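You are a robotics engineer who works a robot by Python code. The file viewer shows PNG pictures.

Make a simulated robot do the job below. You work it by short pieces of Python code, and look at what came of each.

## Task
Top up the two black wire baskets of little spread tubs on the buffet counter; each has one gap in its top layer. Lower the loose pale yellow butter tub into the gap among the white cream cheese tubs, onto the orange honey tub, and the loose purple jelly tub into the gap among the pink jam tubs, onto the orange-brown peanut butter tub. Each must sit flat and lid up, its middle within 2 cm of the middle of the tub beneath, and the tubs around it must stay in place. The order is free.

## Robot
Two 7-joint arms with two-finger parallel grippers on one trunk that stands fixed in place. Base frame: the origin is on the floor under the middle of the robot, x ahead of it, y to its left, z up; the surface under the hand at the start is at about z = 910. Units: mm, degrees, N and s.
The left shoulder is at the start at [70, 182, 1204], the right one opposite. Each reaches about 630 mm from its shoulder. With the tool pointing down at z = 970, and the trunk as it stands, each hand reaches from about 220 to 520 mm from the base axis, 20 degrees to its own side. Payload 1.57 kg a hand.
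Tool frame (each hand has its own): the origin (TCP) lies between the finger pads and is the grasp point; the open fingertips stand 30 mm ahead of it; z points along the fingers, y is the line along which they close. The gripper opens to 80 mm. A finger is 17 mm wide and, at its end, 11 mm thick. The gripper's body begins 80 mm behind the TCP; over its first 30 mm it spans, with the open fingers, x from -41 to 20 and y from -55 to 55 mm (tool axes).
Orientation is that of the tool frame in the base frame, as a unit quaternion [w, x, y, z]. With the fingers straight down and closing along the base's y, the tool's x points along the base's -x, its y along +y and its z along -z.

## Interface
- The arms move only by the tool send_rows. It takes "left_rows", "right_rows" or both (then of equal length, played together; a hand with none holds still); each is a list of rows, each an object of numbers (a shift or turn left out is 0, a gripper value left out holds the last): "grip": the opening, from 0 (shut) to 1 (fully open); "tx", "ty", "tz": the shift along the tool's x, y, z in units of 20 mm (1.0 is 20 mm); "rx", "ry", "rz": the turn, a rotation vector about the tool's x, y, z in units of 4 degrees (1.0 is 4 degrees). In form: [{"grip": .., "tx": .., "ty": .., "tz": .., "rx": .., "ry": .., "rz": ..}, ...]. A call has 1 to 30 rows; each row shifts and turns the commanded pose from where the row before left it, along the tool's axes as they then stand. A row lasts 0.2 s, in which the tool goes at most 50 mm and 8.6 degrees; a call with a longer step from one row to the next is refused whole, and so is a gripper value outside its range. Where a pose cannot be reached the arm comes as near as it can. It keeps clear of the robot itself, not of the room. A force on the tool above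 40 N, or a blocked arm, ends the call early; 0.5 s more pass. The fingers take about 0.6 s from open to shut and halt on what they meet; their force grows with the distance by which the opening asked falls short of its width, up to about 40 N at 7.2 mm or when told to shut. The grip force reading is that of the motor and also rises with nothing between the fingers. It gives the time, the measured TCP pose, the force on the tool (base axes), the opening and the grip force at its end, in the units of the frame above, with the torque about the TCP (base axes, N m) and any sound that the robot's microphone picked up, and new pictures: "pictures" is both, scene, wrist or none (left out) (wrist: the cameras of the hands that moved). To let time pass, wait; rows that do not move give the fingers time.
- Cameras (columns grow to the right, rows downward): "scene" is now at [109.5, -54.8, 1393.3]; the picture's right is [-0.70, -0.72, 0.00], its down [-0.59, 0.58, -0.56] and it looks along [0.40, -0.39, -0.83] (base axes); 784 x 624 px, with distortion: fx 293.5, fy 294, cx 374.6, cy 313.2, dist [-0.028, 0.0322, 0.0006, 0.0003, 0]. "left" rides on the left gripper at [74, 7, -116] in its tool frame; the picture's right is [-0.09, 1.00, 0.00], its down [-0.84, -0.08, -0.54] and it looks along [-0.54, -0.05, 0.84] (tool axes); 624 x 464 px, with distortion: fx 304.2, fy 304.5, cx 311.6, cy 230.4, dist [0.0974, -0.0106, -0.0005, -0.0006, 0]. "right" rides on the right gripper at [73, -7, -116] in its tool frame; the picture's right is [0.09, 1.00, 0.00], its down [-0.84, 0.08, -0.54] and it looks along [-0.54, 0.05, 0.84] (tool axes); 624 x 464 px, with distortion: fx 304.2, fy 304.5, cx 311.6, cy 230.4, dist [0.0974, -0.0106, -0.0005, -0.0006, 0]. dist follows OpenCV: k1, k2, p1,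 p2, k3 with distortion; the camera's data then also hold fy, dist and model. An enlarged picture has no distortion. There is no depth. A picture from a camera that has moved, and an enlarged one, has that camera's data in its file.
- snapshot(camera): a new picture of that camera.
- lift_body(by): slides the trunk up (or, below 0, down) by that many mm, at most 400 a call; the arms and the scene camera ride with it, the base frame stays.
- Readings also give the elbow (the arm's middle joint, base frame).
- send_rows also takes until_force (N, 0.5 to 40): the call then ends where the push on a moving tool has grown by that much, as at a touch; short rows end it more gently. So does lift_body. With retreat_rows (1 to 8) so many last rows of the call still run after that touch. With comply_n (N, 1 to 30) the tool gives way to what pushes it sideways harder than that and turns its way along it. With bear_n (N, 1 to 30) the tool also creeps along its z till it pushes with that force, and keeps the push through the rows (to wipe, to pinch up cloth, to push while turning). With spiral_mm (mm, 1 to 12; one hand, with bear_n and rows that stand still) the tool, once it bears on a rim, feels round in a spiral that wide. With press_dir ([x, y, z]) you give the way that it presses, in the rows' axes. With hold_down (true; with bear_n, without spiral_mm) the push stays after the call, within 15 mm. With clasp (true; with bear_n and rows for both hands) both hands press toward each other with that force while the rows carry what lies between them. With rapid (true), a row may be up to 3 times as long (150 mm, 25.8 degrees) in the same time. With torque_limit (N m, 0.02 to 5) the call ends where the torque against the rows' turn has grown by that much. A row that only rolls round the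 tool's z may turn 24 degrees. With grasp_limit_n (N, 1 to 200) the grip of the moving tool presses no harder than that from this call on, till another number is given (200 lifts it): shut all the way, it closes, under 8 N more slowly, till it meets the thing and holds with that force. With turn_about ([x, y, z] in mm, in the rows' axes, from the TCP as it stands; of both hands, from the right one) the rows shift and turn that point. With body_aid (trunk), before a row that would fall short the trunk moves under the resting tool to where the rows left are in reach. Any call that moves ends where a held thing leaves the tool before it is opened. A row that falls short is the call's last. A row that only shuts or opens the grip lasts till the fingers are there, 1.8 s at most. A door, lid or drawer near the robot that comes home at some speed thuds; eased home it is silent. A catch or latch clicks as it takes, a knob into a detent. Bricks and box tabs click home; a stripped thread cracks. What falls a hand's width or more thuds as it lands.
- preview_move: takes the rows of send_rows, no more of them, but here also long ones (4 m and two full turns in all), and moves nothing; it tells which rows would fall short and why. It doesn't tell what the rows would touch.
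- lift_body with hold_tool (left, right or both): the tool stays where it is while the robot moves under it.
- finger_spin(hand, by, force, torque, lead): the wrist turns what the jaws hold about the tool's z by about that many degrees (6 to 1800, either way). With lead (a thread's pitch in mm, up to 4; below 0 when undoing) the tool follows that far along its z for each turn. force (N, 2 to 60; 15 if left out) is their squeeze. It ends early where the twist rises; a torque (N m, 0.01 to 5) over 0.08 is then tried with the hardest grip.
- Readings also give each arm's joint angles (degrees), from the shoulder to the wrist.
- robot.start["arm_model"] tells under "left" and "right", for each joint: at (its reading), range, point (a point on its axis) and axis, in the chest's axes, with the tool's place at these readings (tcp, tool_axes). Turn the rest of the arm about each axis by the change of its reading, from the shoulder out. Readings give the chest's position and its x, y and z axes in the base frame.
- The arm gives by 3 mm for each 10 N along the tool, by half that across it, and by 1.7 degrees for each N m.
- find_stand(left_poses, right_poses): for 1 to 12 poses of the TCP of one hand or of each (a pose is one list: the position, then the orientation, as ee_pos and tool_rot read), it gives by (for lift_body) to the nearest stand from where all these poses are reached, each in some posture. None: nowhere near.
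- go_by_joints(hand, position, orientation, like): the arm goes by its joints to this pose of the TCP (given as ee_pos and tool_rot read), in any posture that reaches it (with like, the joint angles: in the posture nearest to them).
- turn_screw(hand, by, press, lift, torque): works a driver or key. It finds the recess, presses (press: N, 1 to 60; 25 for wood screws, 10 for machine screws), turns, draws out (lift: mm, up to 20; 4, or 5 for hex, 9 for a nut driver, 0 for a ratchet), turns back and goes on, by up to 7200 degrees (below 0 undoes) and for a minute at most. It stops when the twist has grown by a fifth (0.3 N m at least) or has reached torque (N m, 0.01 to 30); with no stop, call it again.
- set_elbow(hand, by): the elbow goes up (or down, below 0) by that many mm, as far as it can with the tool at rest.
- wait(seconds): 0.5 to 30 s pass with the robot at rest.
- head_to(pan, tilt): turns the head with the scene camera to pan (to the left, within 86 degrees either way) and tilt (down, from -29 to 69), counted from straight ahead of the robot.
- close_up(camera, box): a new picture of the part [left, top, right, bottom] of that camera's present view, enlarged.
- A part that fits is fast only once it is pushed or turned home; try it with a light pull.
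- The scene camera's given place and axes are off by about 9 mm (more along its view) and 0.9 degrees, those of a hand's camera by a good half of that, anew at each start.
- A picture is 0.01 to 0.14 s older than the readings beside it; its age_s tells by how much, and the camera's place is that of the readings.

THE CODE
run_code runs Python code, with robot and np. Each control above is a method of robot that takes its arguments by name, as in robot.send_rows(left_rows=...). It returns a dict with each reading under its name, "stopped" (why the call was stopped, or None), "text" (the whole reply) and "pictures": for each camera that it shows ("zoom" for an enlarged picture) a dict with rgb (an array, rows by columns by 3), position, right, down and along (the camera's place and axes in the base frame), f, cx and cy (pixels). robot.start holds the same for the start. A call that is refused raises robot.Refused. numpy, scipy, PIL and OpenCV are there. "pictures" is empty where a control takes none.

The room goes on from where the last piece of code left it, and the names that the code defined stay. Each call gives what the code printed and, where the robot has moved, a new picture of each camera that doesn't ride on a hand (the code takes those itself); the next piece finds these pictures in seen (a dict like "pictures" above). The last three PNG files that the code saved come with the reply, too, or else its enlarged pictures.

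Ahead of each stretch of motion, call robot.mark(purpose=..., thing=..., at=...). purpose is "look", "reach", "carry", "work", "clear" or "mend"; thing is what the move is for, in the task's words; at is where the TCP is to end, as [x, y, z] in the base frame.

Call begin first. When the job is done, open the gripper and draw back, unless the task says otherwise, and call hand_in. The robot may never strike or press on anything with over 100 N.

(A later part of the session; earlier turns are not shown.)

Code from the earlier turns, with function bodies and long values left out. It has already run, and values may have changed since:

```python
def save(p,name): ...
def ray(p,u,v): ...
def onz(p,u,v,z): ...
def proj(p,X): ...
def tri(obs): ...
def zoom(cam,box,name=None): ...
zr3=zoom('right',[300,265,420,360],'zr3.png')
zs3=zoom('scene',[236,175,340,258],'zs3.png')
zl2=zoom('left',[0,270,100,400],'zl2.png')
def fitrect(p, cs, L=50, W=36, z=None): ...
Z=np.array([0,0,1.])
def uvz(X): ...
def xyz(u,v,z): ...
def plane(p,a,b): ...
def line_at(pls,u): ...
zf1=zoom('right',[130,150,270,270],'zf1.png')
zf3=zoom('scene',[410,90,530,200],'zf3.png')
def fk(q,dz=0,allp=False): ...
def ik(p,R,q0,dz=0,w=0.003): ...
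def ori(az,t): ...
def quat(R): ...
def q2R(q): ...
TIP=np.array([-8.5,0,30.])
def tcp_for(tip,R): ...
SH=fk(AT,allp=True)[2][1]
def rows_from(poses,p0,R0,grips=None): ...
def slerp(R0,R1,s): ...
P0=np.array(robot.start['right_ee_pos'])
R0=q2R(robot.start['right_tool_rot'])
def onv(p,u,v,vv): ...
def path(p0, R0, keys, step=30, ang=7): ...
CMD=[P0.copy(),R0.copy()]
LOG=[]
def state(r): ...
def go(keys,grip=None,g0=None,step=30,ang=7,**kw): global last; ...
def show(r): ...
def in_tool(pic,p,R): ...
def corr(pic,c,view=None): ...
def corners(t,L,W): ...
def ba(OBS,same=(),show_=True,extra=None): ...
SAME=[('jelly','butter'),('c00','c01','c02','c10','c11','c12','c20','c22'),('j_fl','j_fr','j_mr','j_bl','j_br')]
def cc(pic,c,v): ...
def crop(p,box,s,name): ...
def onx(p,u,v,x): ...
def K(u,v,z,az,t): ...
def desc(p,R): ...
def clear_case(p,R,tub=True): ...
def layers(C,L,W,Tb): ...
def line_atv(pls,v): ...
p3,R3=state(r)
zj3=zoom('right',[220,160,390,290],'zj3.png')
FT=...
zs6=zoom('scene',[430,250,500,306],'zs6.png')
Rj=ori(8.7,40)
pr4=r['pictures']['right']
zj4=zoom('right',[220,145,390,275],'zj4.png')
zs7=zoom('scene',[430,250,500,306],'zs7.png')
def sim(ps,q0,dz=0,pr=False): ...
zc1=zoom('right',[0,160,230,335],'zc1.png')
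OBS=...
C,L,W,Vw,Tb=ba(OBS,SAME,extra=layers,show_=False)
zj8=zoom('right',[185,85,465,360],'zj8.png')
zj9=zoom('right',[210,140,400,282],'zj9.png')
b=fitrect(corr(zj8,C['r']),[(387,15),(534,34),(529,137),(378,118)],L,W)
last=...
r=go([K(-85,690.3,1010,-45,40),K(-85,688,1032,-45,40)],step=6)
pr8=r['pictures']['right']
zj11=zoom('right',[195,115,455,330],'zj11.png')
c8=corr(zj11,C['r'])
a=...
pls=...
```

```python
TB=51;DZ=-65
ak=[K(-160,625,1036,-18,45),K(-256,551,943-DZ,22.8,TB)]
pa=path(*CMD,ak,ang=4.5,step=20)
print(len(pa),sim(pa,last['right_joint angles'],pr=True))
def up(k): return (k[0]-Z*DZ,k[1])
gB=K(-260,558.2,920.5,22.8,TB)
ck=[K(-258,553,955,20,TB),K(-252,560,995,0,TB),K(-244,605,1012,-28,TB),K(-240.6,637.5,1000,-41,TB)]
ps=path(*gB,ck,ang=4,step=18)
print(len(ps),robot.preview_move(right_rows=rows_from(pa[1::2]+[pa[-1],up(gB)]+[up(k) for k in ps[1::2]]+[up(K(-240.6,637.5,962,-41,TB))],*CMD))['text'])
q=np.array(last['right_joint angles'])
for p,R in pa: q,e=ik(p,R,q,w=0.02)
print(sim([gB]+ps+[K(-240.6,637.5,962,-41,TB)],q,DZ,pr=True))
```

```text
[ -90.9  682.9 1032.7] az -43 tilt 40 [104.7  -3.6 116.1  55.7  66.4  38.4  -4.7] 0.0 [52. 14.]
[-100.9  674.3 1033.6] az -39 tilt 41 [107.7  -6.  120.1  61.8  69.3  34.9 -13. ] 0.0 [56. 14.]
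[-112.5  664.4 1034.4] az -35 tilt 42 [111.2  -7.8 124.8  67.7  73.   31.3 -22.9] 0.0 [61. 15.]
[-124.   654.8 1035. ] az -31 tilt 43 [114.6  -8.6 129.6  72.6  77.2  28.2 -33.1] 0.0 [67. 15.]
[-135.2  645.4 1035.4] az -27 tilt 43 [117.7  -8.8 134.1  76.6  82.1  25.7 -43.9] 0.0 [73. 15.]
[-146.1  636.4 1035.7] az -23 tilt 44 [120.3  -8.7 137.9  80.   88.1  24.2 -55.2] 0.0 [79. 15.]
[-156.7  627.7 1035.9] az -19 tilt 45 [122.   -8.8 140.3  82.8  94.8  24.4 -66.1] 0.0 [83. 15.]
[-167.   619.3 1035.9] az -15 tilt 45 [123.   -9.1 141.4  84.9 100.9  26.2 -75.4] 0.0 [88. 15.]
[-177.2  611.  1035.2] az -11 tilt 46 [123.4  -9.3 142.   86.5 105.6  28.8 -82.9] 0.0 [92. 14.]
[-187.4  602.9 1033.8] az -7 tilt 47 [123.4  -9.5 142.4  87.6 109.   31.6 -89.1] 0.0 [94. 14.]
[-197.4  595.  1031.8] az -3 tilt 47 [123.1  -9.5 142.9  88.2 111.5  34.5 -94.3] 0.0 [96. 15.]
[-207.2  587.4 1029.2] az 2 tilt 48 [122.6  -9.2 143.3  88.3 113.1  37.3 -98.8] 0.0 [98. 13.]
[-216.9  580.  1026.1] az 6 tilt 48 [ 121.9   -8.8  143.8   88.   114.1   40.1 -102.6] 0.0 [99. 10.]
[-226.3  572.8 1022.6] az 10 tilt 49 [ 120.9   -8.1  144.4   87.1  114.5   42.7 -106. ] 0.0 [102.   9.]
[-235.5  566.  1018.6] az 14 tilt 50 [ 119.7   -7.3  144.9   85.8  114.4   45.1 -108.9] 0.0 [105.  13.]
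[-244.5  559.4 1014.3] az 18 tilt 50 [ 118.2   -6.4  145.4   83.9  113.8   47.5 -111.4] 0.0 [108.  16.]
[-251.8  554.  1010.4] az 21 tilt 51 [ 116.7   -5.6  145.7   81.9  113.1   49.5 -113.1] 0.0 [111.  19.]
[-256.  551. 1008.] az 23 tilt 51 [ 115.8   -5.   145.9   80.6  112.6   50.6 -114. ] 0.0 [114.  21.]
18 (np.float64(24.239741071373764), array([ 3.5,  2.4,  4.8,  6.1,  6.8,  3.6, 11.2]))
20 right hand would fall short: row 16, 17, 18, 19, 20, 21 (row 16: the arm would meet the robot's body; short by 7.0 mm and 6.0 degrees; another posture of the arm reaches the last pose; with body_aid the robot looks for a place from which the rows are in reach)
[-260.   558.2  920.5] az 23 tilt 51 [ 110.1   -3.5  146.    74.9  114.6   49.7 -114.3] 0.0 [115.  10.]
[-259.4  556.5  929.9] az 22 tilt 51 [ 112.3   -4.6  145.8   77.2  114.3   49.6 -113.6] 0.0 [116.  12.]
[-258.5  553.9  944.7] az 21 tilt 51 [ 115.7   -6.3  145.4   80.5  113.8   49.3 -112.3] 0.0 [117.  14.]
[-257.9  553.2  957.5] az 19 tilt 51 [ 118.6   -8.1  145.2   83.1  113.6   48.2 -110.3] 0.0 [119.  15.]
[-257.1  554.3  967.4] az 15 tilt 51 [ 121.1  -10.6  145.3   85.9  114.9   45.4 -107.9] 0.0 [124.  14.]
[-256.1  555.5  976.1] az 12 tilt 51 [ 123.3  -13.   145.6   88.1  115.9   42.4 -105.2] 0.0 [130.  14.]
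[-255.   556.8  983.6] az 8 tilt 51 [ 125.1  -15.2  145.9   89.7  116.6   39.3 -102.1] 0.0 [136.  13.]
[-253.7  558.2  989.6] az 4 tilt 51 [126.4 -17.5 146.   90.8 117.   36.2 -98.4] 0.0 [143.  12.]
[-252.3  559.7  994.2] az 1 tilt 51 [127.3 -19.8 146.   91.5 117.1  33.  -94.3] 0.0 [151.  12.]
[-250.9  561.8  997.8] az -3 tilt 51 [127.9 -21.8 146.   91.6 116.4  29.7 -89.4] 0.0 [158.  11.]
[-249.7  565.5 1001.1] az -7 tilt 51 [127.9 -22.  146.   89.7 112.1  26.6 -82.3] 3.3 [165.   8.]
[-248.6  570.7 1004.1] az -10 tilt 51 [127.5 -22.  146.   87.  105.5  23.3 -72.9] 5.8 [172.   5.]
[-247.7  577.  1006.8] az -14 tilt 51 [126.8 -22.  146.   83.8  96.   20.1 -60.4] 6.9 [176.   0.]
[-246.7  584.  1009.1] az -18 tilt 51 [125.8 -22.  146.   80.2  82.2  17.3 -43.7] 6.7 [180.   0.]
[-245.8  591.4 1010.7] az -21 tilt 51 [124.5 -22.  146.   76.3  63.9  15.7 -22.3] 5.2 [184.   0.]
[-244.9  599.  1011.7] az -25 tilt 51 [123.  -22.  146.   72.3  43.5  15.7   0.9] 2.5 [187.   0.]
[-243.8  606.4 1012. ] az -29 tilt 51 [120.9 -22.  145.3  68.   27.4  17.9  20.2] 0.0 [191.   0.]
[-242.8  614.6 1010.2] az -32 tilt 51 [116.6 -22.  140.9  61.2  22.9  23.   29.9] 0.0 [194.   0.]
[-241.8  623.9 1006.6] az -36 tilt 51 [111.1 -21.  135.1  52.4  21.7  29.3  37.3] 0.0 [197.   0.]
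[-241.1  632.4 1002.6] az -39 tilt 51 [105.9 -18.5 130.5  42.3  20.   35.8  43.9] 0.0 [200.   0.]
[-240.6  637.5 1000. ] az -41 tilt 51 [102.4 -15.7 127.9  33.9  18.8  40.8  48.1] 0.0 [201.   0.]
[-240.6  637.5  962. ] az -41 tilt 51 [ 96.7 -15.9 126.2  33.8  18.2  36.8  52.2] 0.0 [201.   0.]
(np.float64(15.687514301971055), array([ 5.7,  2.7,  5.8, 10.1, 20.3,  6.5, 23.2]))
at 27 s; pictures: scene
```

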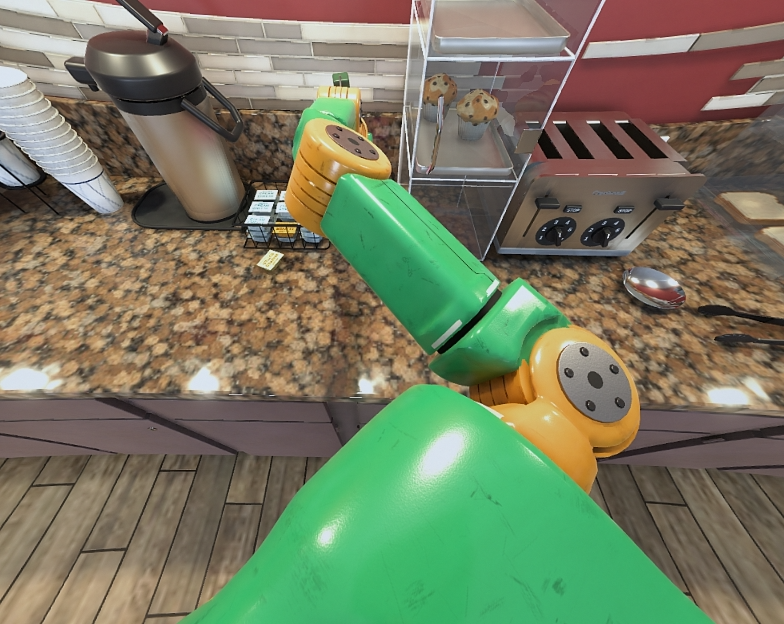

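```python
def clear_case(p,R,tub=True,op=50):
    pts=[[x,y,z] for x in(-9,9) for y in(-op/2-12,op/2+12) for z in(31.5,10,-30)]+[[x,y,z] for x in(-41,20) for y in(-55,0,55) for z in(-80,-110,-150)]
    P=[p+R@np.array(a,float) for a in pts]
    if tub:
        h=np.cross(Z,R[:,1]);c=p+R@TIP
        P+=[c+a*h+b*R[:,1]+Z*4 for a in(-20,20) for b in(-25,25)]+[c+a*h+b*R[:,1]-Z*13 for a in(-14,14) for b in(-20,20)]
    P=np.array([uvz(a) for a in P])
    def db(lo,hi): return np.linalg.norm(np.maximum(0,np.maximum(np.array(lo)-P,P-np.array(hi))),axis=1).min()
    return db([-124,605,900],[5,780,1008]),db([-345,605,900],[-138,780,980])
ak=[K(-175,645,1036,-15,44),K(-256,551,943-DZ,22.8,TB)]
pa=path(*CMD,ak,ang=4.5,step=20)
print(len(pa),sim(pa,last['right_joint angles']),np.min([clear_case(*a,False,58) for a in pa],0))
q=np.array(last['right_joint angles'])
for p,R in pa: q,e=ik(p,R,q,w=0.02)
for ck in ([K(-262,557,975,21,TB),K(-268,595,1010,0,TB),K(-256,625,1012,-22,TB),K(-240.6,637.5,1002,-41,TB)],
           [K(-262,557,975,21,TB),K(-275,600,1010,0,TB),K(-260,632,1012,-22,TB),K(-240.6,637.5,1002,-41,TB)]):
    ps=path(*gB,ck,ang=4,step=18)
    print(len(ps),robot.preview_move(right_rows=rows_from(pa[1::2]+[pa[-1],up(gB)]+[up(k) for k in ps[1::2]]+[up(ps[-1]),up(K(-240.6,637.5,962,-41,TB))],*CMD))['text'])
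    print(sim([gB]+ps+[K(-240.6,637.5,962,-41,TB)],q,DZ,pr=True))
```

```text
18 (np.float64(28.183291330393946), array([2.1, 1. , 3.6, 2.6, 4.7, 3.2, 9.6])) [23.1 30.8]
22 every row is in reach
[-260.   558.2  920.5] az 23 tilt 51 [ 110.1   -3.5  146.    74.9  114.6   49.7 -114.3] 0.0 [40.  8.]
[-260.6  557.6  930.3] az 23 tilt 51 [ 111.9   -4.3  145.6   76.   113.6   49.7 -112.9] 0.0 [41.  9.]
[-261.4  557.   946.3] az 22 tilt 51 [ 114.8   -5.4  144.9   77.6  111.8   49.8 -110.4] 0.0 [43.  9.]
[-261.8  556.8  962.6] az 22 tilt 51 [ 117.6   -6.5  144.1   78.7  109.7   50.  -107.5] 0.0 [44.  9.]
[-262.   557.   974.7] az 21 tilt 51 [ 119.5   -7.3  143.5   79.3  108.2   50.  -105.1] 0.0 [46. 12.]
[-262.3  559.8  983.6] az 18 tilt 51 [ 121.4   -9.5  143.3   81.   108.8   47.3 -102.1] 0.0 [53. 12.]
[-263.6  565.6  991.8] az 14 tilt 51 [122.4 -11.2 143.   80.9 108.4  44.4 -97.5] 0.0 [58. 13.]
[-265.4  573.2  998.9] az 10 tilt 51 [122.6 -12.5 142.4  79.5 107.1  41.3 -91.9] 0.0 [63.  9.]
[-267.1  581.5 1004.6] az 7 tilt 51 [122.3 -13.5 141.7  77.3 105.   38.2 -85.5] 0.0 [66. 12.]
[-268.1  589.3 1008.4] az 3 tilt 51 [121.6 -14.6 140.7  75.1 102.5  35.3 -78.7] 0.0 [69. 15.]
[-267.9  595.5 1010.1] az -0 tilt 51 [120.8 -15.8 139.7  73.4 100.2  32.6 -72.2] 0.0 [72. 17.]
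[-266.9  601.  1010.6] az -4 tilt 51 [119.7 -17.1 138.5  72.   97.5  30.2 -65.2] 0.0 [74. 18.]
[-265.5  606.5 1011.1] az -8 tilt 51 [118.3 -18.4 136.5  70.1  93.8  28.5 -56.9] 0.0 [76. 18.]
[-263.7  611.9 1011.5] az -11 tilt 51 [116.3 -19.8 133.5  67.9  89.5  27.6 -47.3] 0.0 [77. 18.]
[-261.5  617.  1011.8] az -15 tilt 51 [114.  -21.2 129.7  65.5  84.9  27.5 -36.9] 0.0 [79. 19.]
[-259.   621.4 1011.9] az -18 tilt 51 [112.1 -22.  127.   62.9  78.5  27.4 -25.8] 0.0 [81. 19.]
[-256.1  624.9 1012. ] az -22 tilt 51 [111.2 -22.  126.5  60.2  69.2  26.8 -13.7] 0.0 [84. 19.]
[-253.1  627.7 1011.6] az -25 tilt 51 [109.9 -22.  125.7  57.3  60.1  27.3  -1.5] 0.0 [86. 19.]
[-250.2  630.3 1010.2] az -29 tilt 51 [107.9 -22.  123.4  53.7  52.9  29.2   9.9] 0.0 [87. 17.]
[-247.2  632.8 1008.3] az -33 tilt 51 [104.9 -22.  118.6  49.4  49.5  32.7  19.3] 0.0 [85. 15.]
[-244.4  634.9 1005.8] az -36 tilt 51 [101.7 -21.2 113.7  44.1  46.8  37.   28.3] 0.0 [82. 13.]
[-242.   636.6 1003.4] az -39 tilt 51 [ 99.1 -19.7 109.8  38.2  44.4  41.2  35.9] 0.0 [80. 10.]
[-240.6  637.5 1002. ] az -41 tilt 51 [ 97.6 -18.2 107.7  33.8  43.   44.1  40.5] 0.0 [79.  9.]
[-240.6  637.5  962. ] az -41 tilt 51 [ 91.8 -18.3 106.6  33.8  42.5  39.7  44.2] 0.0 [77.  0.]
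(np.float64(26.80771527350301), array([ 5.8,  2.1,  4.9,  5.9,  9.3,  4.4, 12.2]))
22 every row is in reach
[-260.   558.2  920.5] az 23 tilt 51 [ 110.1   -3.5  146.    74.9  114.6   49.7 -114.3] 0.0 [40.  8.]
[-260.6  557.6  930.3] az 23 tilt 51 [ 111.9   -4.3  145.6   76.   113.6   49.7 -112.9] 0.0 [41.  9.]
[-261.4  557.1  946.3] az 22 tilt 51 [ 114.8   -5.4  144.9   77.6  111.8   49.8 -110.4] 0.0 [43.  9.]
[-261.8  556.8  962.6] az 22 tilt 51 [ 117.6   -6.5  144.1   78.7  109.7   50.  -107.5] 0.0 [44.  9.]
[-262.   557.   974.7] az 21 tilt 51 [ 119.5   -7.3  143.5   79.3  108.2   50.  -105.1] 0.0 [46. 12.]
[-262.8  560.2  983.6] az 18 tilt 51 [ 121.3   -9.4  143.3   80.8  108.7   47.3 -101.9] 0.0 [53. 12.]
[-265.4  566.9  991.8] az 14 tilt 51 [121.9 -11.  142.9  79.9 108.   44.1 -96.7] 0.0 [58. 12.]
[-268.9  575.7  998.9] az 10 tilt 51 [121.8 -12.2 142.2  77.5 106.1  40.9 -90.2] 0.0 [62.  8.]
[-272.3  585.2 1004.6] az 7 tilt 51 [120.9 -13.2 141.1  74.2 103.3  37.9 -82.6] 0.0 [66. 12.]
[-274.6  594.  1008.4] az 3 tilt 51 [119.7 -14.1 139.7  71.  100.2  35.2 -74.7] 0.0 [70. 15.]
[-274.9  600.5 1010.1] az -0 tilt 51 [118.5 -15.3 138.2  68.9  97.4  32.8 -67.4] 0.0 [72. 17.]
[-273.7  606.3 1010.6] az -4 tilt 51 [117.3 -16.6 136.4  67.3  94.5  30.8 -59.9] 0.0 [74. 18.]
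[-271.8  612.3 1011.1] az -8 tilt 51 [115.6 -17.8 133.9  65.2  90.8  29.5 -51.3] 0.0 [75. 18.]
[-269.3  618.3 1011.5] az -11 tilt 51 [113.5 -18.9 130.5  62.8  86.7  29.  -41.8] 0.0 [76. 18.]
[-266.4  623.8 1011.8] az -15 tilt 51 [111.1 -19.9 126.5  60.1  82.5  29.2 -31.7] 0.0 [78. 19.]
[-263.3  628.5 1011.9] az -18 tilt 51 [108.6 -20.8 121.9  57.4  78.3  30.1 -21.4] 0.0 [79. 19.]
[-260.1  631.9 1012. ] az -22 tilt 51 [106.  -21.5 117.2  54.7  74.3  31.6 -11.3] 0.0 [81. 19.]
[-256.9  634.3 1011.6] az -25 tilt 51 [103.6 -22.  112.6  51.8  70.5  33.5  -1.5] 0.0 [84. 19.]
[-253.5  636.1 1010.2] az -29 tilt 51 [101.2 -22.  108.4  48.5  66.6  35.8   8. ] 0.0 [86. 17.]
[-249.8  637.4 1008.3] az -33 tilt 51 [ 98.9 -21.6 104.1  44.9  63.3  38.5  17.2] 0.0 [87. 15.]
[-246.   638.  1005.8] az -36 tilt 51 [ 96.7 -20.8 100.2  40.6  60.1  41.7  25.9] 0.0 [84. 13.]
[-242.7  637.8 1003.4] az -39 tilt 51 [ 95.1 -19.7  97.1  36.5  57.7  44.8  33.1] 0.0 [81. 10.]
[-240.6  637.5 1002. ] az -41 tilt 51 [ 94.3 -18.9  95.5  33.8  56.3  46.8  37.3] 0.0 [79.  9.]
[-240.6  637.5  962. ] az -41 tilt 51 [ 88.5 -18.9  94.7  33.8  55.9  42.3  40.8] 0.0 [77.  0.]
(np.float64(28.95655231355537), array([ 5.7,  2.1,  4.7,  5.7,  4.2,  4.5, 10.2]))
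at 27 s; pictures: scene
```

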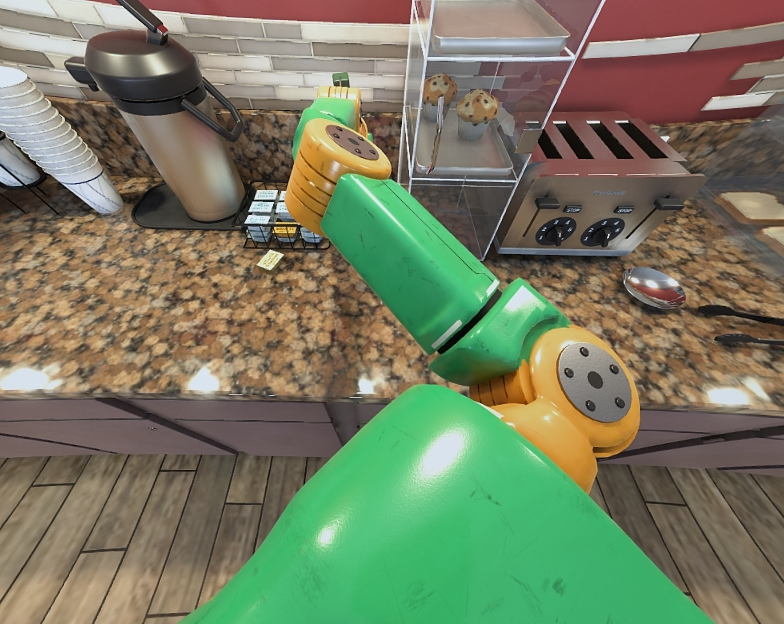

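```python
robot.mark(purpose='reach',thing='loose pale yellow butter tub',at=[float(x) for x in gB[0]])
r=go(ak,grip=0.735,ang=4.5,step=20)
pr9=r['pictures']['right'];zb1=zoom('right',[220,160,440,325],'zb1.png')
pp,RR=state(r)
if r['stopped'] is None and np.linalg.norm(pp-CMD[0])<4:
    r=robot.lift_body(by=DZ);last=r;CMD[0]=CMD[0]+Z*DZ;show(r)
    p10,R10=state(r)
    pr10=robot.snapshot(camera='right')['pictures']['right'];save(pr10,'r10.png')
    zb2=zoom('right',[215,160,425,315],'zb2.png')
```

```text
stopped None | tcp [ 552.7 -215.3 1032.4] cmd [ 554.1 -215.6 1033.5] roterr [-0.   0.1  0.2] tip [ 569.2 -208.3 1006.9] uvz [-255.2  549.8 1006.9]
F [0.8, -0.4, -0.2] open 59.4 gf 0.1 q [111.2, -11.8, 135.3, 82.7, 120.2, 59.0, -110.9] elbow [281.2, -153.0, 1269.8] chest [4.3, 1.5, 1205.4]
stopped None | tcp [ 551.7 -214.7  968.4] cmd [ 554.1 -215.6  968.5] roterr [-0.1  0.1  0.1] tip [ 568.2 -207.7  942.9] uvz [-254.9  548.7  942.9]
F [-0.1, 0.3, -0.5] open 59.4 gf 0.1 q [112.0, -11.2, 136.5, 82.7, 119.3, 58.1, -111.3] elbow [275.9, -155.9, 1205.9] chest [2.7, -0.1, 1139.8]
at 33 s; pictures: scene, zb1.png, r10.png, zb2.png
```

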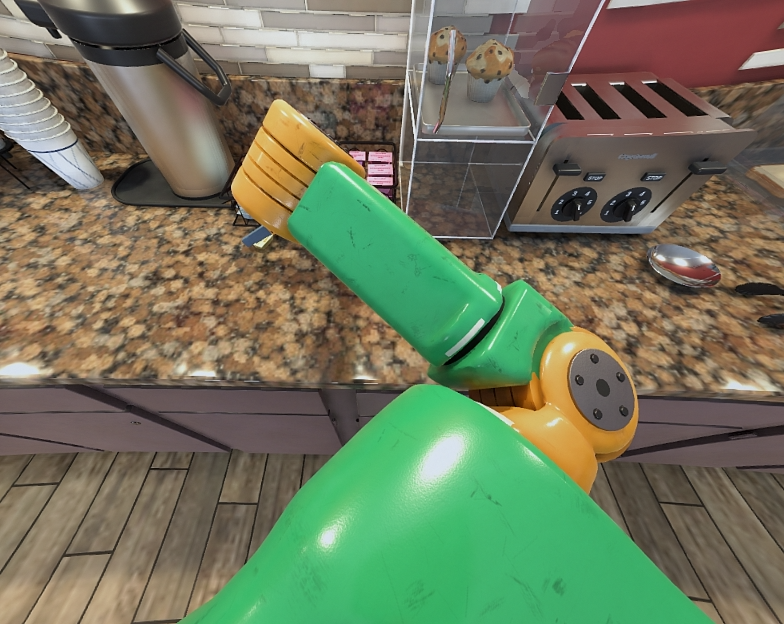

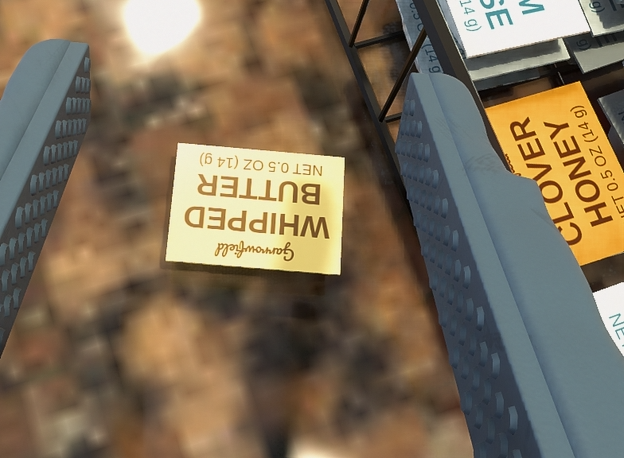

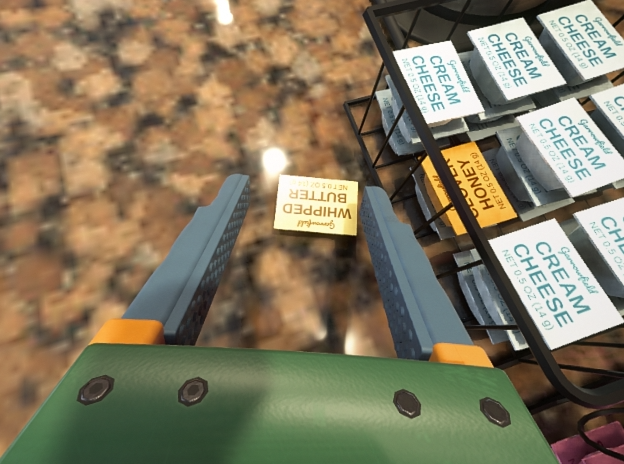

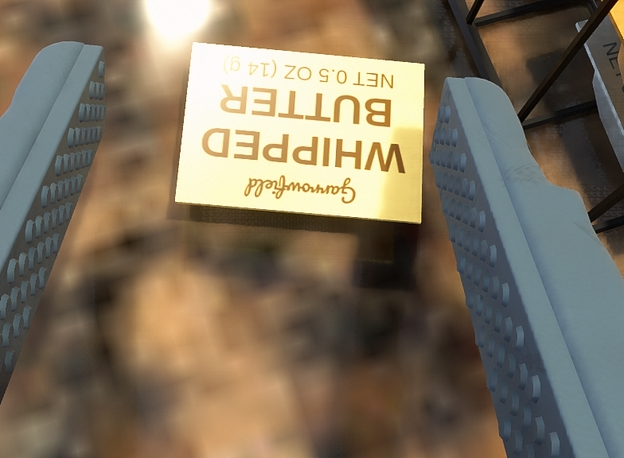

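```python
zb3=zoom('right',[340,30,624,360],'zb3.png')
zs9=zoom('scene',[225,200,305,264],'zs9.png')
OBS+=[('butter','r',9,zb1,[(340,274),(165,261),(177,143),(345,157)]),('butter','r',10,zb2,[(421,223),(175,202),(192,42),(424,63)])]
t=in_tool(zb2,p10,R10)
FT+=[(t,[8.5,-29.7,30],(103,46)),(t,[-8.5,-29.7,30],(103,131)),(t,[8.5,29.7,30],(446,77)),(t,[-8.5,29.7,30],(429,160))]
FT=[(t,[X[0],X[1],31.5],px) for t,X,px in FT]
C,L,W,Vw,Tb=ba(OBS,SAME,extra=layers,show_=False)
print(C,L,W,Vw[9],Vw[10])
for n in ('butter','honey','c20','c22','c11','held'): print(n,Tb[n],uvz(Tb[n][:3]))
print(fitrect(corr(zb2,C['r']),OBS[-1][4],L,W),fitrect(corr(zb1,C['r']),OBS[-2][4],L,W))
CT=np.mean([in_tool(r['pictures']['right'],*state(r))['position'] for r in LOG],0);print(CT)
def tcp_cam(pic,R): return pic['position']-R@CT
print(tcp_cam(pr10,CMD[1]),p10,CMD[0])
print('jelly grasp tip',tcp_cam(pr4,Rj)+Rj@TIP,fitrect(corr(zj4,C['r']),[(443,63),(422,389),(178,369),(208,42)],L,W))
```

```text
{'r': array([ 3.9,  0.9,  0.4,  0.2, -0.3, -0.3]), 's': array([ 2.3,  3.2,  4.2, -0.2,  0.4, -0.7]), 'l': array([-0.3,  5. ,  6.9, -0.1,  0.4,  0.3])} 50.15122098393616 36.153162084111024 [ 0.5  0.8  0.2 -0.1  0.   0. ] [ 0.3  1.2 -0.4 -0.1  0.   0. ]
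butter [ 582.6 -209.4  922.7  112.8] [-263.8  560.   922.7]
honey [ 623.6 -281.6  943.2   44.9] [-241.8  640.1  943.2]
c20 [ 665.9 -240.3  959.7 -137.1] [-301.   640.8  959.7]
c22 [ 584.7 -324.7  959.5 -133.6] [-183.8  643.   959.5]
c11 [ 660.5 -317.6  959.5 -131.8] [-242.4  691.6  959.5]
held [ 548.4 -423.2 1038.6  135.3] [ -88.6  687.  1038.6]
[ 583.9 -208.3  922.2  112.9    0.4] [ 582.8 -208.4  924.5  113.     0.5]
[  72.3   -7.4 -116.2]
[ 553.7 -213.5  967.3] [ 551.7 -214.7  968.4] [ 554.1 -215.6  968.5]
jelly grasp tip [ 261.4 -468.6  919.1] [ 262.3 -467.8  923.2 -171.1    0.4]
at 33 s; pictures: zb3.png, zs9.png
```

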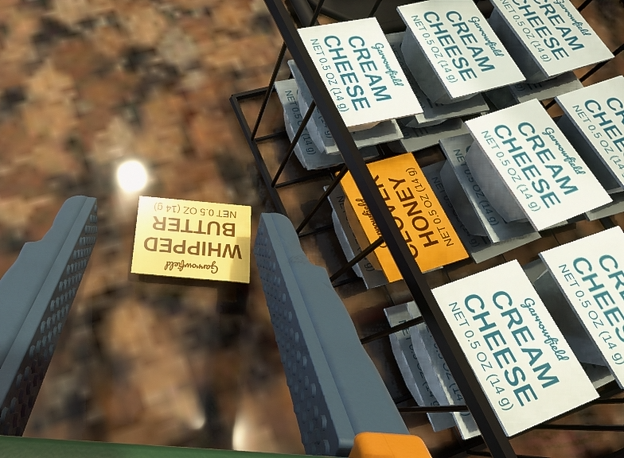

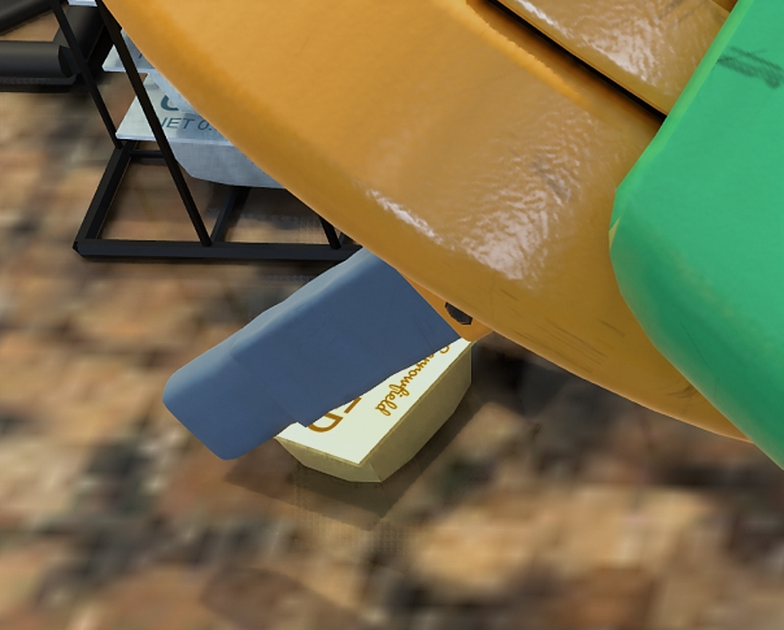

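```python
s7=cc(zs7,'s',-3)
f7=fitrect(s7,[(281,206),None,(430,449),(188,319)],L,W,z=923.3);print(f7)
K7=corners(f7,L,W);n=K7[0]-K7[3];n/=np.linalg.norm(n);hj=np.array([np.cos(np.radians(8.8)),np.sin(np.radians(8.8)),0])
def onpl(p,c,X0,n):
    o,d=ray(p,*c);return o+d*((X0-o)@n)/(d@n)
for c in [(345,228),(354,244),(437,286),(740,112),(700,212)]:
    X=onpl(s7,c,K7[0],n)-f7[:3];print(c,round(X@hj,1),round(X[2],1))
t4=corr(in_tool(zj4,tcp_cam(pr4,Rj),Rj),C['r'])
print([proj(t4,[8.5,y,31.5]) for y in(-17.6,17.6)],(199,114),(440,139))
crop(zs7,(260,140,560,340),3,'a.png');crop(zj4,(150,90,290,330),4,'b.png');crop(zs6,(370,60,620,230),3,'c.png')
```

```text
[ 262.8 -468.5  923.3 -171.3    0.4]
(345, 228) 12.0 2.5
(354, 244) 9.4 -0.2
(437, 286) -8.1 -0.0
(740, 112) -43.1 68.6
(700, 212) -44.7 45.1
[array([206.4, 107.7]), array([445.2, 129.6])] (199, 114) (440, 139)
at 33 s; pictures: a.png, b.png, c.png
```

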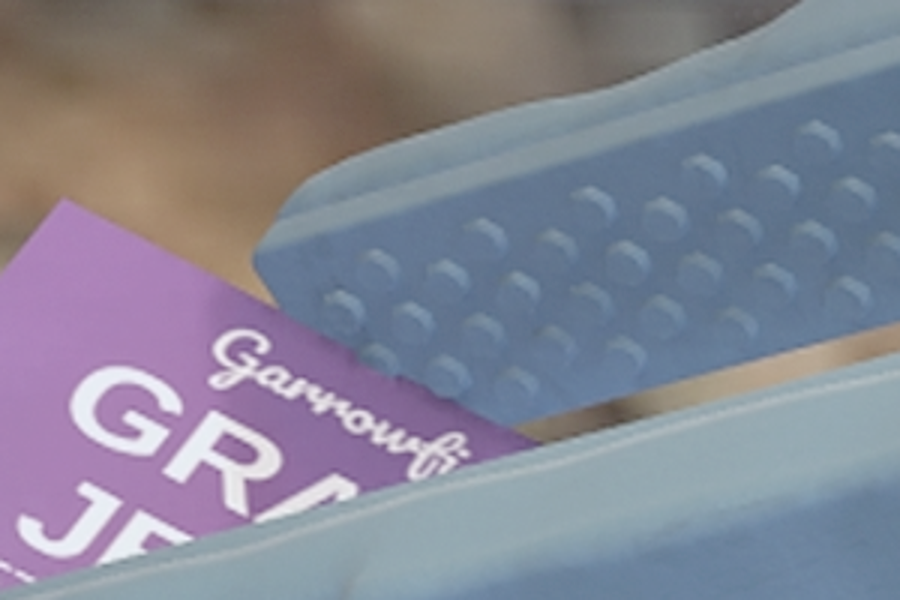

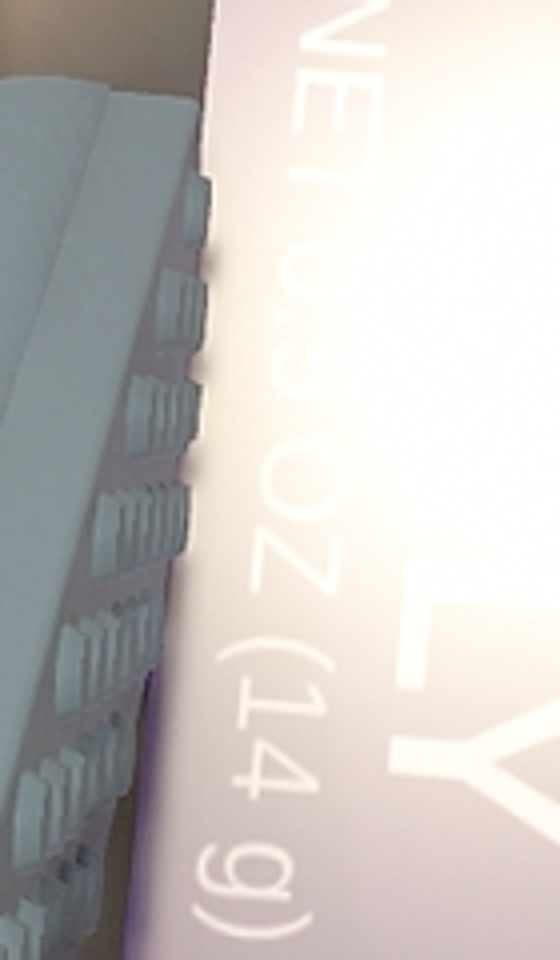

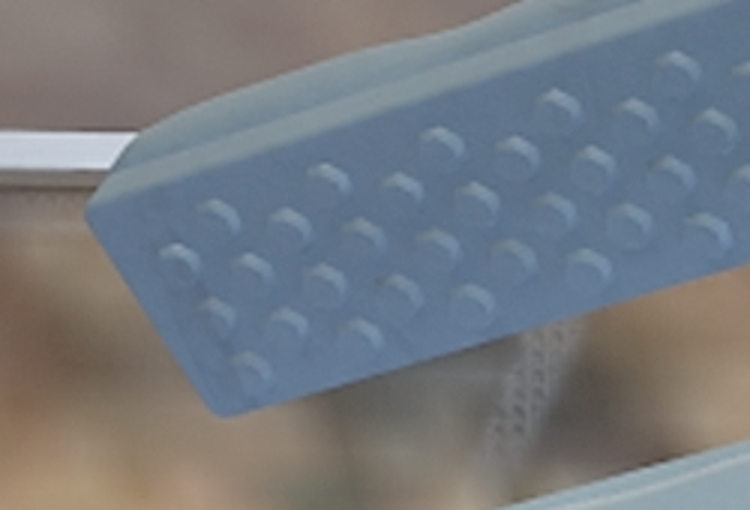

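```python
def camR(p): return np.column_stack([p['right'],p['down'],p['along']])
c4=corr(zj4,C['r']);f4=fitrect(c4,[(443,63),(422,389),(178,369),(208,42)],L,W)
QC=camR(c4).T@(f4[:3]-8*Z-c4['position'])
def realtip(pic): c=corr(pic,C['r']);return c['position']+camR(c)@QC
c10=corr(zb2,C['r']);Q=realtip(zb2)
print('real tip',Q,'cmd tip',CMD[0]+CMD[1]@TIP,'in tool',CMD[1].T@(Q-tcp_cam(pr10,CMD[1])))
print([proj(c10,Q+CMD[1][:,1]*y) for y in(-29.7,29.7)],(103,131),(429,160))
fb=fitrect(c10,OBS[-1][4],L,W);print(fb,fb[:3]-Q)
# cross-check with the scene camera
s9=corr(zs9,C['s'])
print('lid corner',tri([(c10,175,202),(s9,360,464)]),'finger low',tri([(c10,103,131),(s9,243,452)]),'finger top',tri([(c10,60,42),(s9,166,388)]))
print(proj(s9,Q-CMD[1][:,1]*29.7),proj(s9,Q-CMD[1][:,1]*37),proj(s9,corners(fb,L,W)[1]))
```

```text
real tip [ 571.6 -205.4  938.2] cmd tip [ 570.6 -208.6  943. ] in tool [-10.3  -0.5  33.6]
[array([109.7, 129.4]), array([424.4, 157.2])] (103, 131) (429, 160)
[ 583.9 -208.3  922.2  112.9    0.4] [ 12.3  -2.9 -16. ]
lid corner (array([ 556.8, -193.2,  923.5]), [0.7, 0.7]) finger low (array([ 560.6, -175.6,  935.2]), [0.7, 0.7]) finger top (array([ 565. , -167.7,  953.7]), [0.5, 0.5])
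[254.2 436.2] [230.8 460.7] [352.  468.9]
at 33 s; pictures: none, as the robot has not moved
```

```python
Rb=ori(22.9,TB);hb=np.array([np.cos(np.radians(22.9)),np.sin(np.radians(22.9)),0])
tipB=CMD[0]+CMD[1]@TIP+np.array([12.0,-2.6,0])-0.5*hb;tipB[2]=922.0;print(tipB)
robot.mark(purpose='reach',thing='loose pale yellow butter tub',at=[float(x) for x in tcp_for(tipB,Rb)])
r=go([(tcp_for(tipB+Z*9-2*hb,Rb),Rb),(tcp_for(tipB,Rb),Rb)],step=6)
zb4=zoom('right',[215,150,405,290],'zb4.png')
```

```text
[ 582.2 -211.4  922. ]
stopped None | tcp [ 564.8 -218.2  945.9] cmd [ 565.6 -218.4  947.5] roterr [-0.1  0.2  0.1] tip [ 581.3 -211.2  920.3] uvz [-261.6  560.4  920.3]
F [-0.3, 0.0, -0.1] open 59.4 gf 0.0 q [105.0, -10.0, 133.5, 75.0, 122.2, 57.8, -108.7] elbow [282.8, -161.1, 1180.5] chest [3.1, -0.2, 1139.3]
at 35 s; pictures: scene, zb4.png
```

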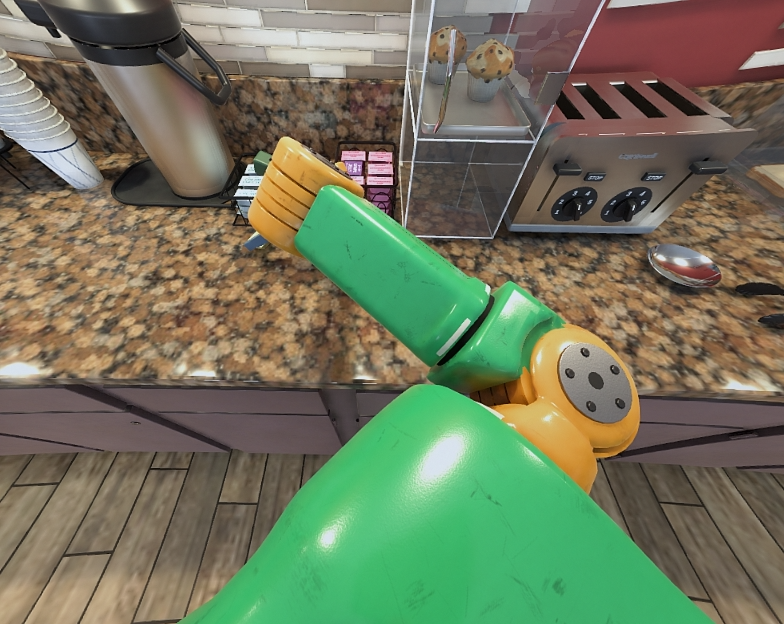

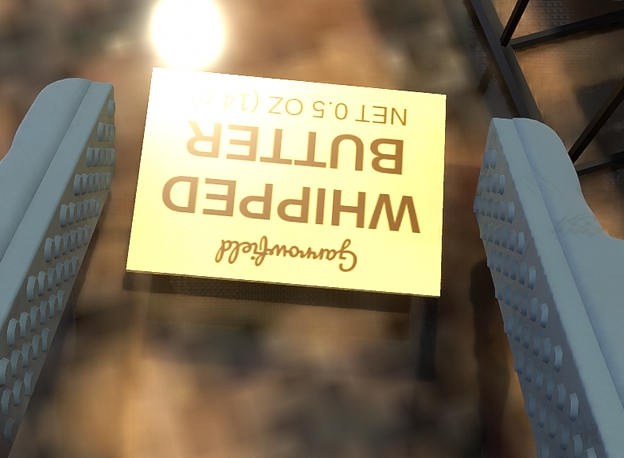

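```python
fb=fitrect(corr(zb4,C['r']),[(440,295),(126,269),(153,67),(446,95)],L,W);Q=realtip(zb4);d=fb[:3]-Q
print(fb,'along',d@hb,'side',d@Rb[:,1],'depth',d[2])
if 3<d[2]<6:
    r=robot.send_rows(right_rows=[{'grip':0.0}],grasp_limit_n=8,pictures='wrist');last=r;show(r)
    zb5=zoom('right',[215,150,405,290],'zb5.png')
    zs10=zoom('scene',[225,200,305,264],'zs10.png')
```

```text
[ 584.2 -208.2  923.1  112.8    0.5] along 0.1426873752299265 side -0.7904914135007742 depth 5.107852103709433
stopped None | tcp [ 564.6 -217.5  946. ] cmd [ 565.6 -218.4  947.5] roterr [-0.2  0.3 -0.1] tip [ 581.  -210.6  920.4] uvz [-261.9  559.8  920.4]
F [-0.1, 1.4, -0.2] open 47.2 gf 10.1 q [104.9, -10.1, 133.4, 74.8, 122.0, 57.7, -108.3] elbow [286.1, -160.0, 1180.6] chest [3.0, -0.1, 1139.3]
at 36 s; pictures: scene, zb5.png, zs10.png
```

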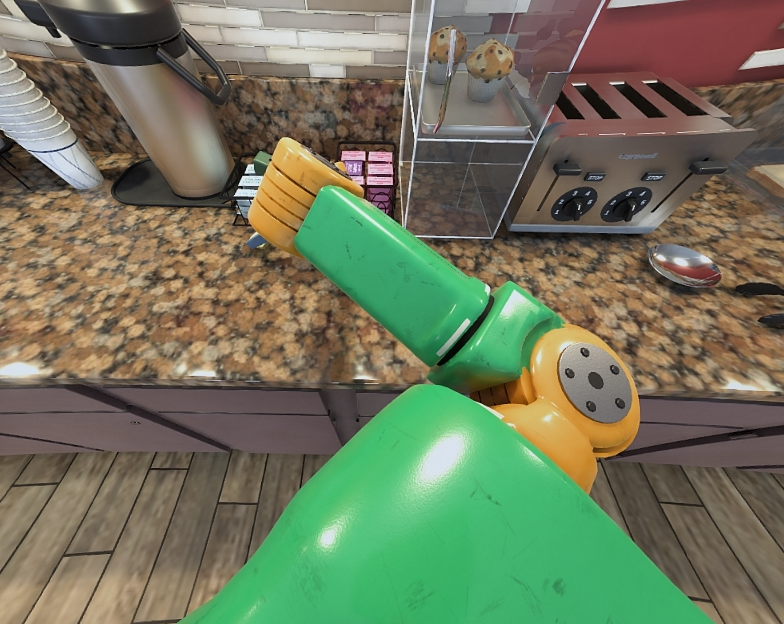

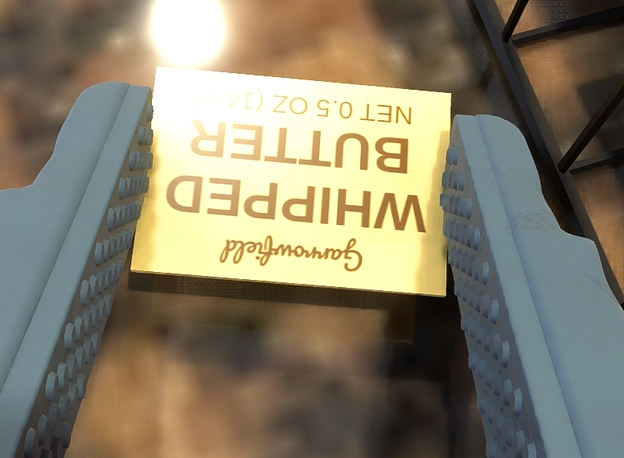

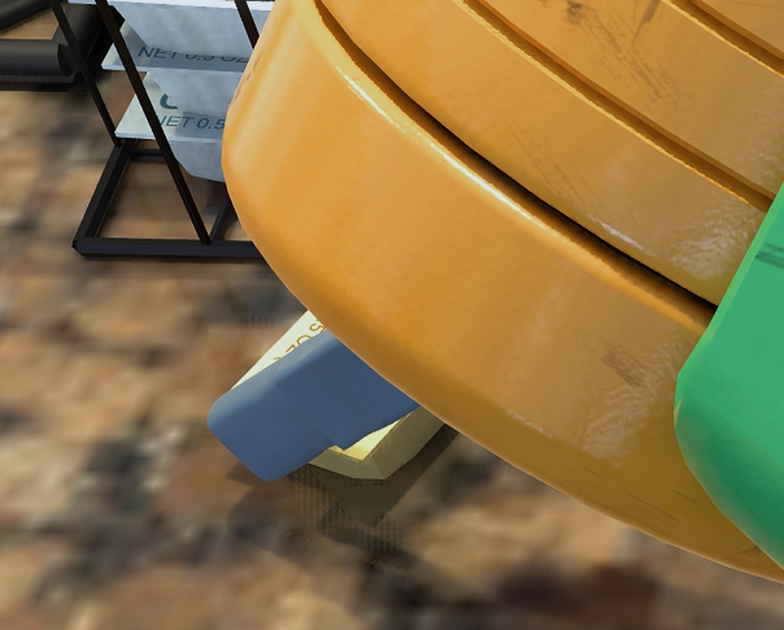

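```python
ck=[K(-262,558,977,21,TB),K(-275,600,1015,0,TB),K(-260,632,1017,-22,TB),K(-241,639,1003,-41,TB)]
ps=path(*CMD,ck,ang=3.6,step=16)
fin=K(-241,640.5,964,-41,TB)
tx=robot.preview_move(right_rows=rows_from(ps+[fin],*CMD))['text'];print(len(ps),tx,sim(ps+[fin],last['right_joint angles'],DZ))
print(np.linalg.norm(fin[0]-210*fin[1][:,2]-SH-Z*DZ))
if 'every row' in tx:
    robot.mark(purpose='carry',thing='loose pale yellow butter tub',at=[float(x) for x in fin[0]])
    r=go(ck,ang=3.6,step=16)
    pr11=r['pictures']['right'];save(pr11,'r11.png')
    zb6=zoom('right',[215,150,405,290],'zb6.png')
    zb7=zoom('right',[150,120,460,355],'zb7.png')
```

```text
24 every row is in reach (np.float64(33.62032875682623), array([5.7, 1.7, 4. , 4.3, 5.8, 4. , 9.3]))
417.18859609292724
stopped None | tcp [ 607.  -269.5 1028. ] cmd [ 608.7 -269.6 1028.5] roterr [-0.2  0.1  0.2] tip [ 620.5 -281.3 1002.5] uvz [-239.8  637.7 1002.5]
F [0.0, -0.1, -0.1] open 47.1 gf 9.9 q [94.6, -20.9, 95.0, 37.9, 58.4, 45.9, 34.5] elbow [281.1, -125.2, 1153.7] chest [3.9, 2.6, 1138.8]
at 41 s; pictures: scene, r11.png, zb6.png, zb7.png
```

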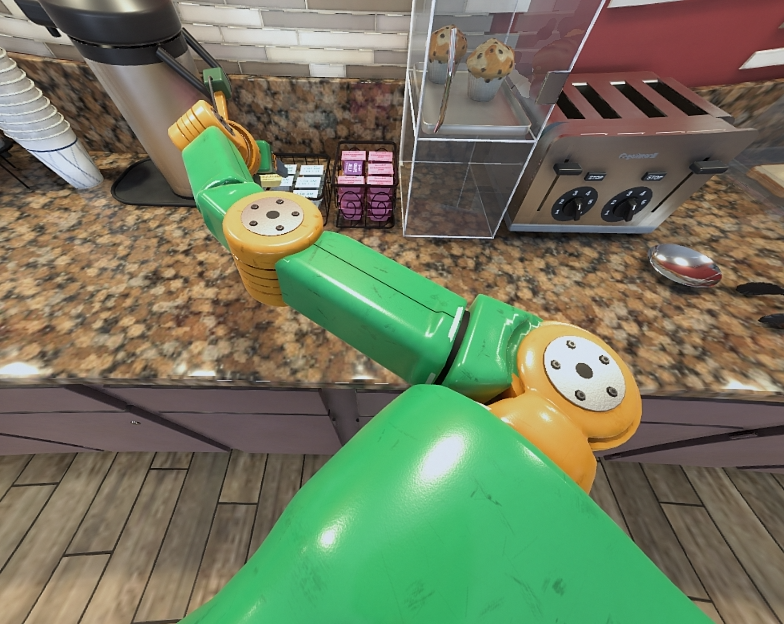

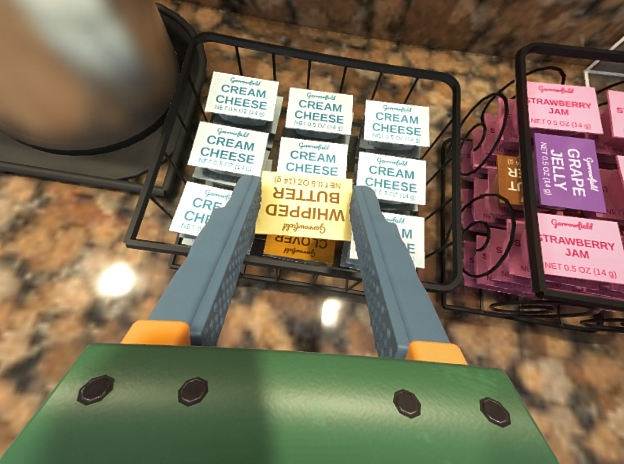

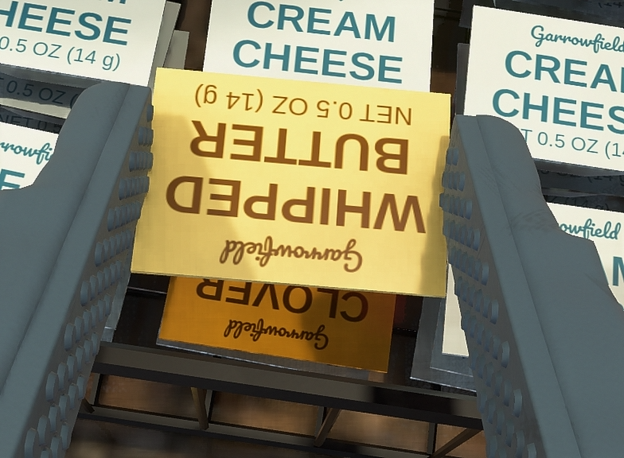

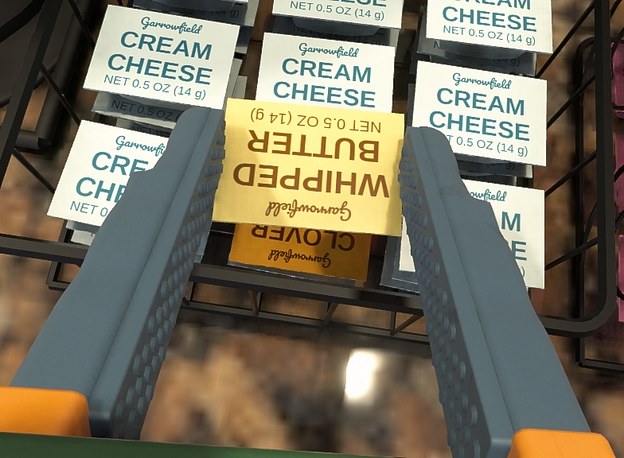

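```python
FT=[(t,[X[0],X[1]+np.sign(X[1])*1.1,30],px) for t,X,px in FT]
OBS+=[('heldb','r',11,zb6,[(446,296),(131,271),(157,68),(450,94)]),
('honey','r',11,zb6,[(386,373),(158,338),None,None]),
('c22','r',11,zb6,[None,None,None,(441,351)]),
('c22','r',11,zb7,[None,(545,190),(544,289),None]),
('c20','r',11,zb7,[(81,119),None,None,(45,213)]),
('c10','r',11,zb7,[(109,5),(240,25),(222,110),(82,87)]),
('c11','r',11,zb7,[(264,32),(395,46),None,None]),
('c12','r',11,zb7,[(417,60),(546,80),(546,166),None]),
('c22','r',10,zb3,[(515,259),(600,397),(508,437),None]),
('c20','r',10,zb3,[(375,17),(422,111),None,None]),
('c11','r',10,zb3,[(537,98),(613,201),(537,231),(465,122)])]
C,L,W,Vw,Tb=ba(OBS,SAME,extra=layers,show_=False)
print(C,L,W,Vw[11])
for n in ('butter','heldb','honey','c20','c22','c11'): print(n,uvz(Tb[n][:3]),round(Tb[n][3],1),np.array([uvz(c) for c in corners(Tb[n],L,W)])[:,:2].round(1).tolist())
pls=[plane(cc(zs3,'s',-2),(0,378),(640,385)),plane(cc(zr3,'r',0),(175,203),(430,427)),plane(cc(zl2,'l',-1),(0,252),(180,318)),plane(cc(zc1,'r',5),(5,399),(410,426)),plane(cc(zb3,'r',10),(285,25),(495,435)),plane(cc(zb7,'r',11),(10,243),(560,328))]
for u in (-210,-270): print(line_at(pls,u))
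print([uvz(onz(cc(zb6,'r',11),*c,line_at(pls,-240)[2])) for c in [(280,366),(280,396)]])
c4=corr(zj4,C['r']);f4=fitrect(c4,[(443,63),(422,389),(178,369),(208,42)],L,W);QC=camR(c4).T@(f4[:3]-8*Z-c4['position'])
c11=cc(zb6,'r',11);Q=c11['position']+camR(c11)@QC;print('real tip',uvz(Q),'cmd',uvz(CMD[0]+CMD[1]@TIP))
zs11=zoom('scene',[245,150,335,222],'zs11.png')
```

```text
{'r': array([ 4.1,  2.4, -5.1,  0.3, -0.3, -0.3]), 's': array([ 3.6,  1.2, -0.1, -0.2,  0.3, -0.7]), 'l': array([-0.9,  5.8,  4.4, -0.1,  0.3,  0.3])} 50.08219647007936 36.109094521066496 [-0.1  0.4  1.  -0.  -0.  -0.1]
butter [-262.4  558.6  928.4] 112.9 [[-236.3, 575.0], [-255.1, 528.6], [-288.6, 542.2], [-269.7, 588.6]]
heldb [-240.8  636.1 1009.4] 49.5 [[-214.4, 620.1], [-264.4, 616.1], [-267.2, 652.1], [-217.3, 656.1]]
honey [-240.5  638.3  948.9] 44.9 [[-215.5, 620.2], [-265.5, 620.3], [-265.5, 656.4], [-215.4, 656.3]]
c20 [-299.8  639.3  965.2] -137.9 [[-323.9, 658.6], [-273.9, 656.1], [-275.7, 620.0], [-325.7, 622.6]]
c22 [-182.4  641.1  965.3] -133.7 [[-207.9, 658.6], [-157.8, 659.7], [-157.0, 623.6], [-207.1, 622.5]]
c11 [-241.   689.6  965.2] -131.8 [[-267.1, 706.3], [-217.1, 709.1], [-215.0, 673.0], [-265.0, 670.2]]
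[-210.   608.   980.6]
[-270.   607.7  980.2]
[array([-238.8,  611.2,  980.4]), array([-237.9,  605.7,  980.4])]
real tip [-240.8  636.3 1003.7] cmd [-241.  639. 1003.]
at 41 s; pictures: zs11.png
```

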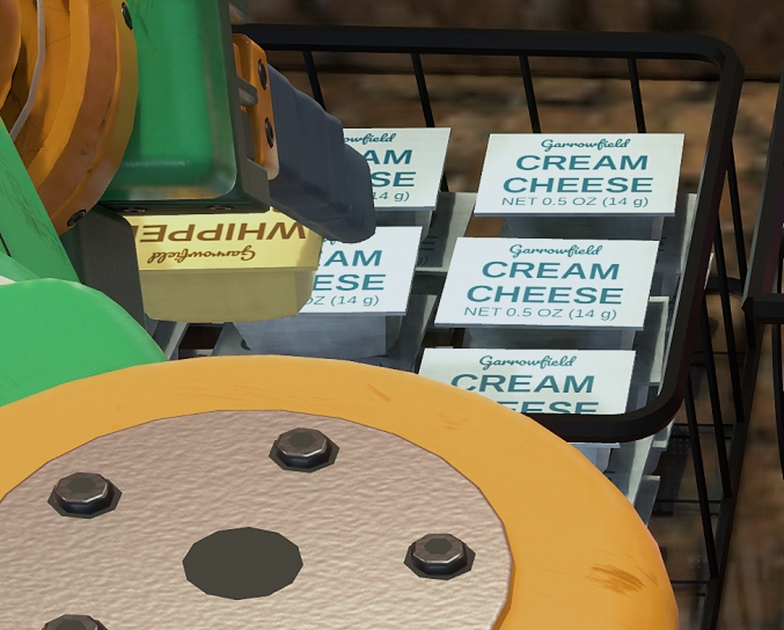

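```python
ck=[K(-241,643,988,-41,TB),K(-241,643,965.5,-41,TB)]
ps=path(*CMD,ck,step=4)
tx=robot.preview_move(right_rows=rows_from(ps,*CMD))['text'];print(len(ps),tx)
if 'every row' in tx:
    robot.mark(purpose='carry',thing='loose pale yellow butter tub',at=[float(x) for x in ck[-1][0]])
    r=go(ck,step=4,until_force=3)
    zb8=zoom('right',[135,105,475,355],'zb8.png')
    zb9=zoom('right',[215,140,415,290],'zb9.png')
    zs12=zoom('scene',[245,150,335,222],'zs12.png')
```

```text
11 every row is in reach
stopped None | tcp [ 610.7 -271.3  989.5] cmd [ 611.5 -272.5  991. ] roterr [-0.3  0.2  0.2] tip [ 624.2 -283.2  964. ] uvz [-241.1  641.6  964. ]
F [0.2, -0.4, 0.1] open 47.1 gf 10.1 q [88.8, -19.3, 93.7, 35.3, 58.0, 42.2, 38.7] elbow [282.9, -131.5, 1130.3] chest [3.8, 2.7, 1138.8]
at 45 s; pictures: scene, zb8.png, zb9.png, zs12.png
```

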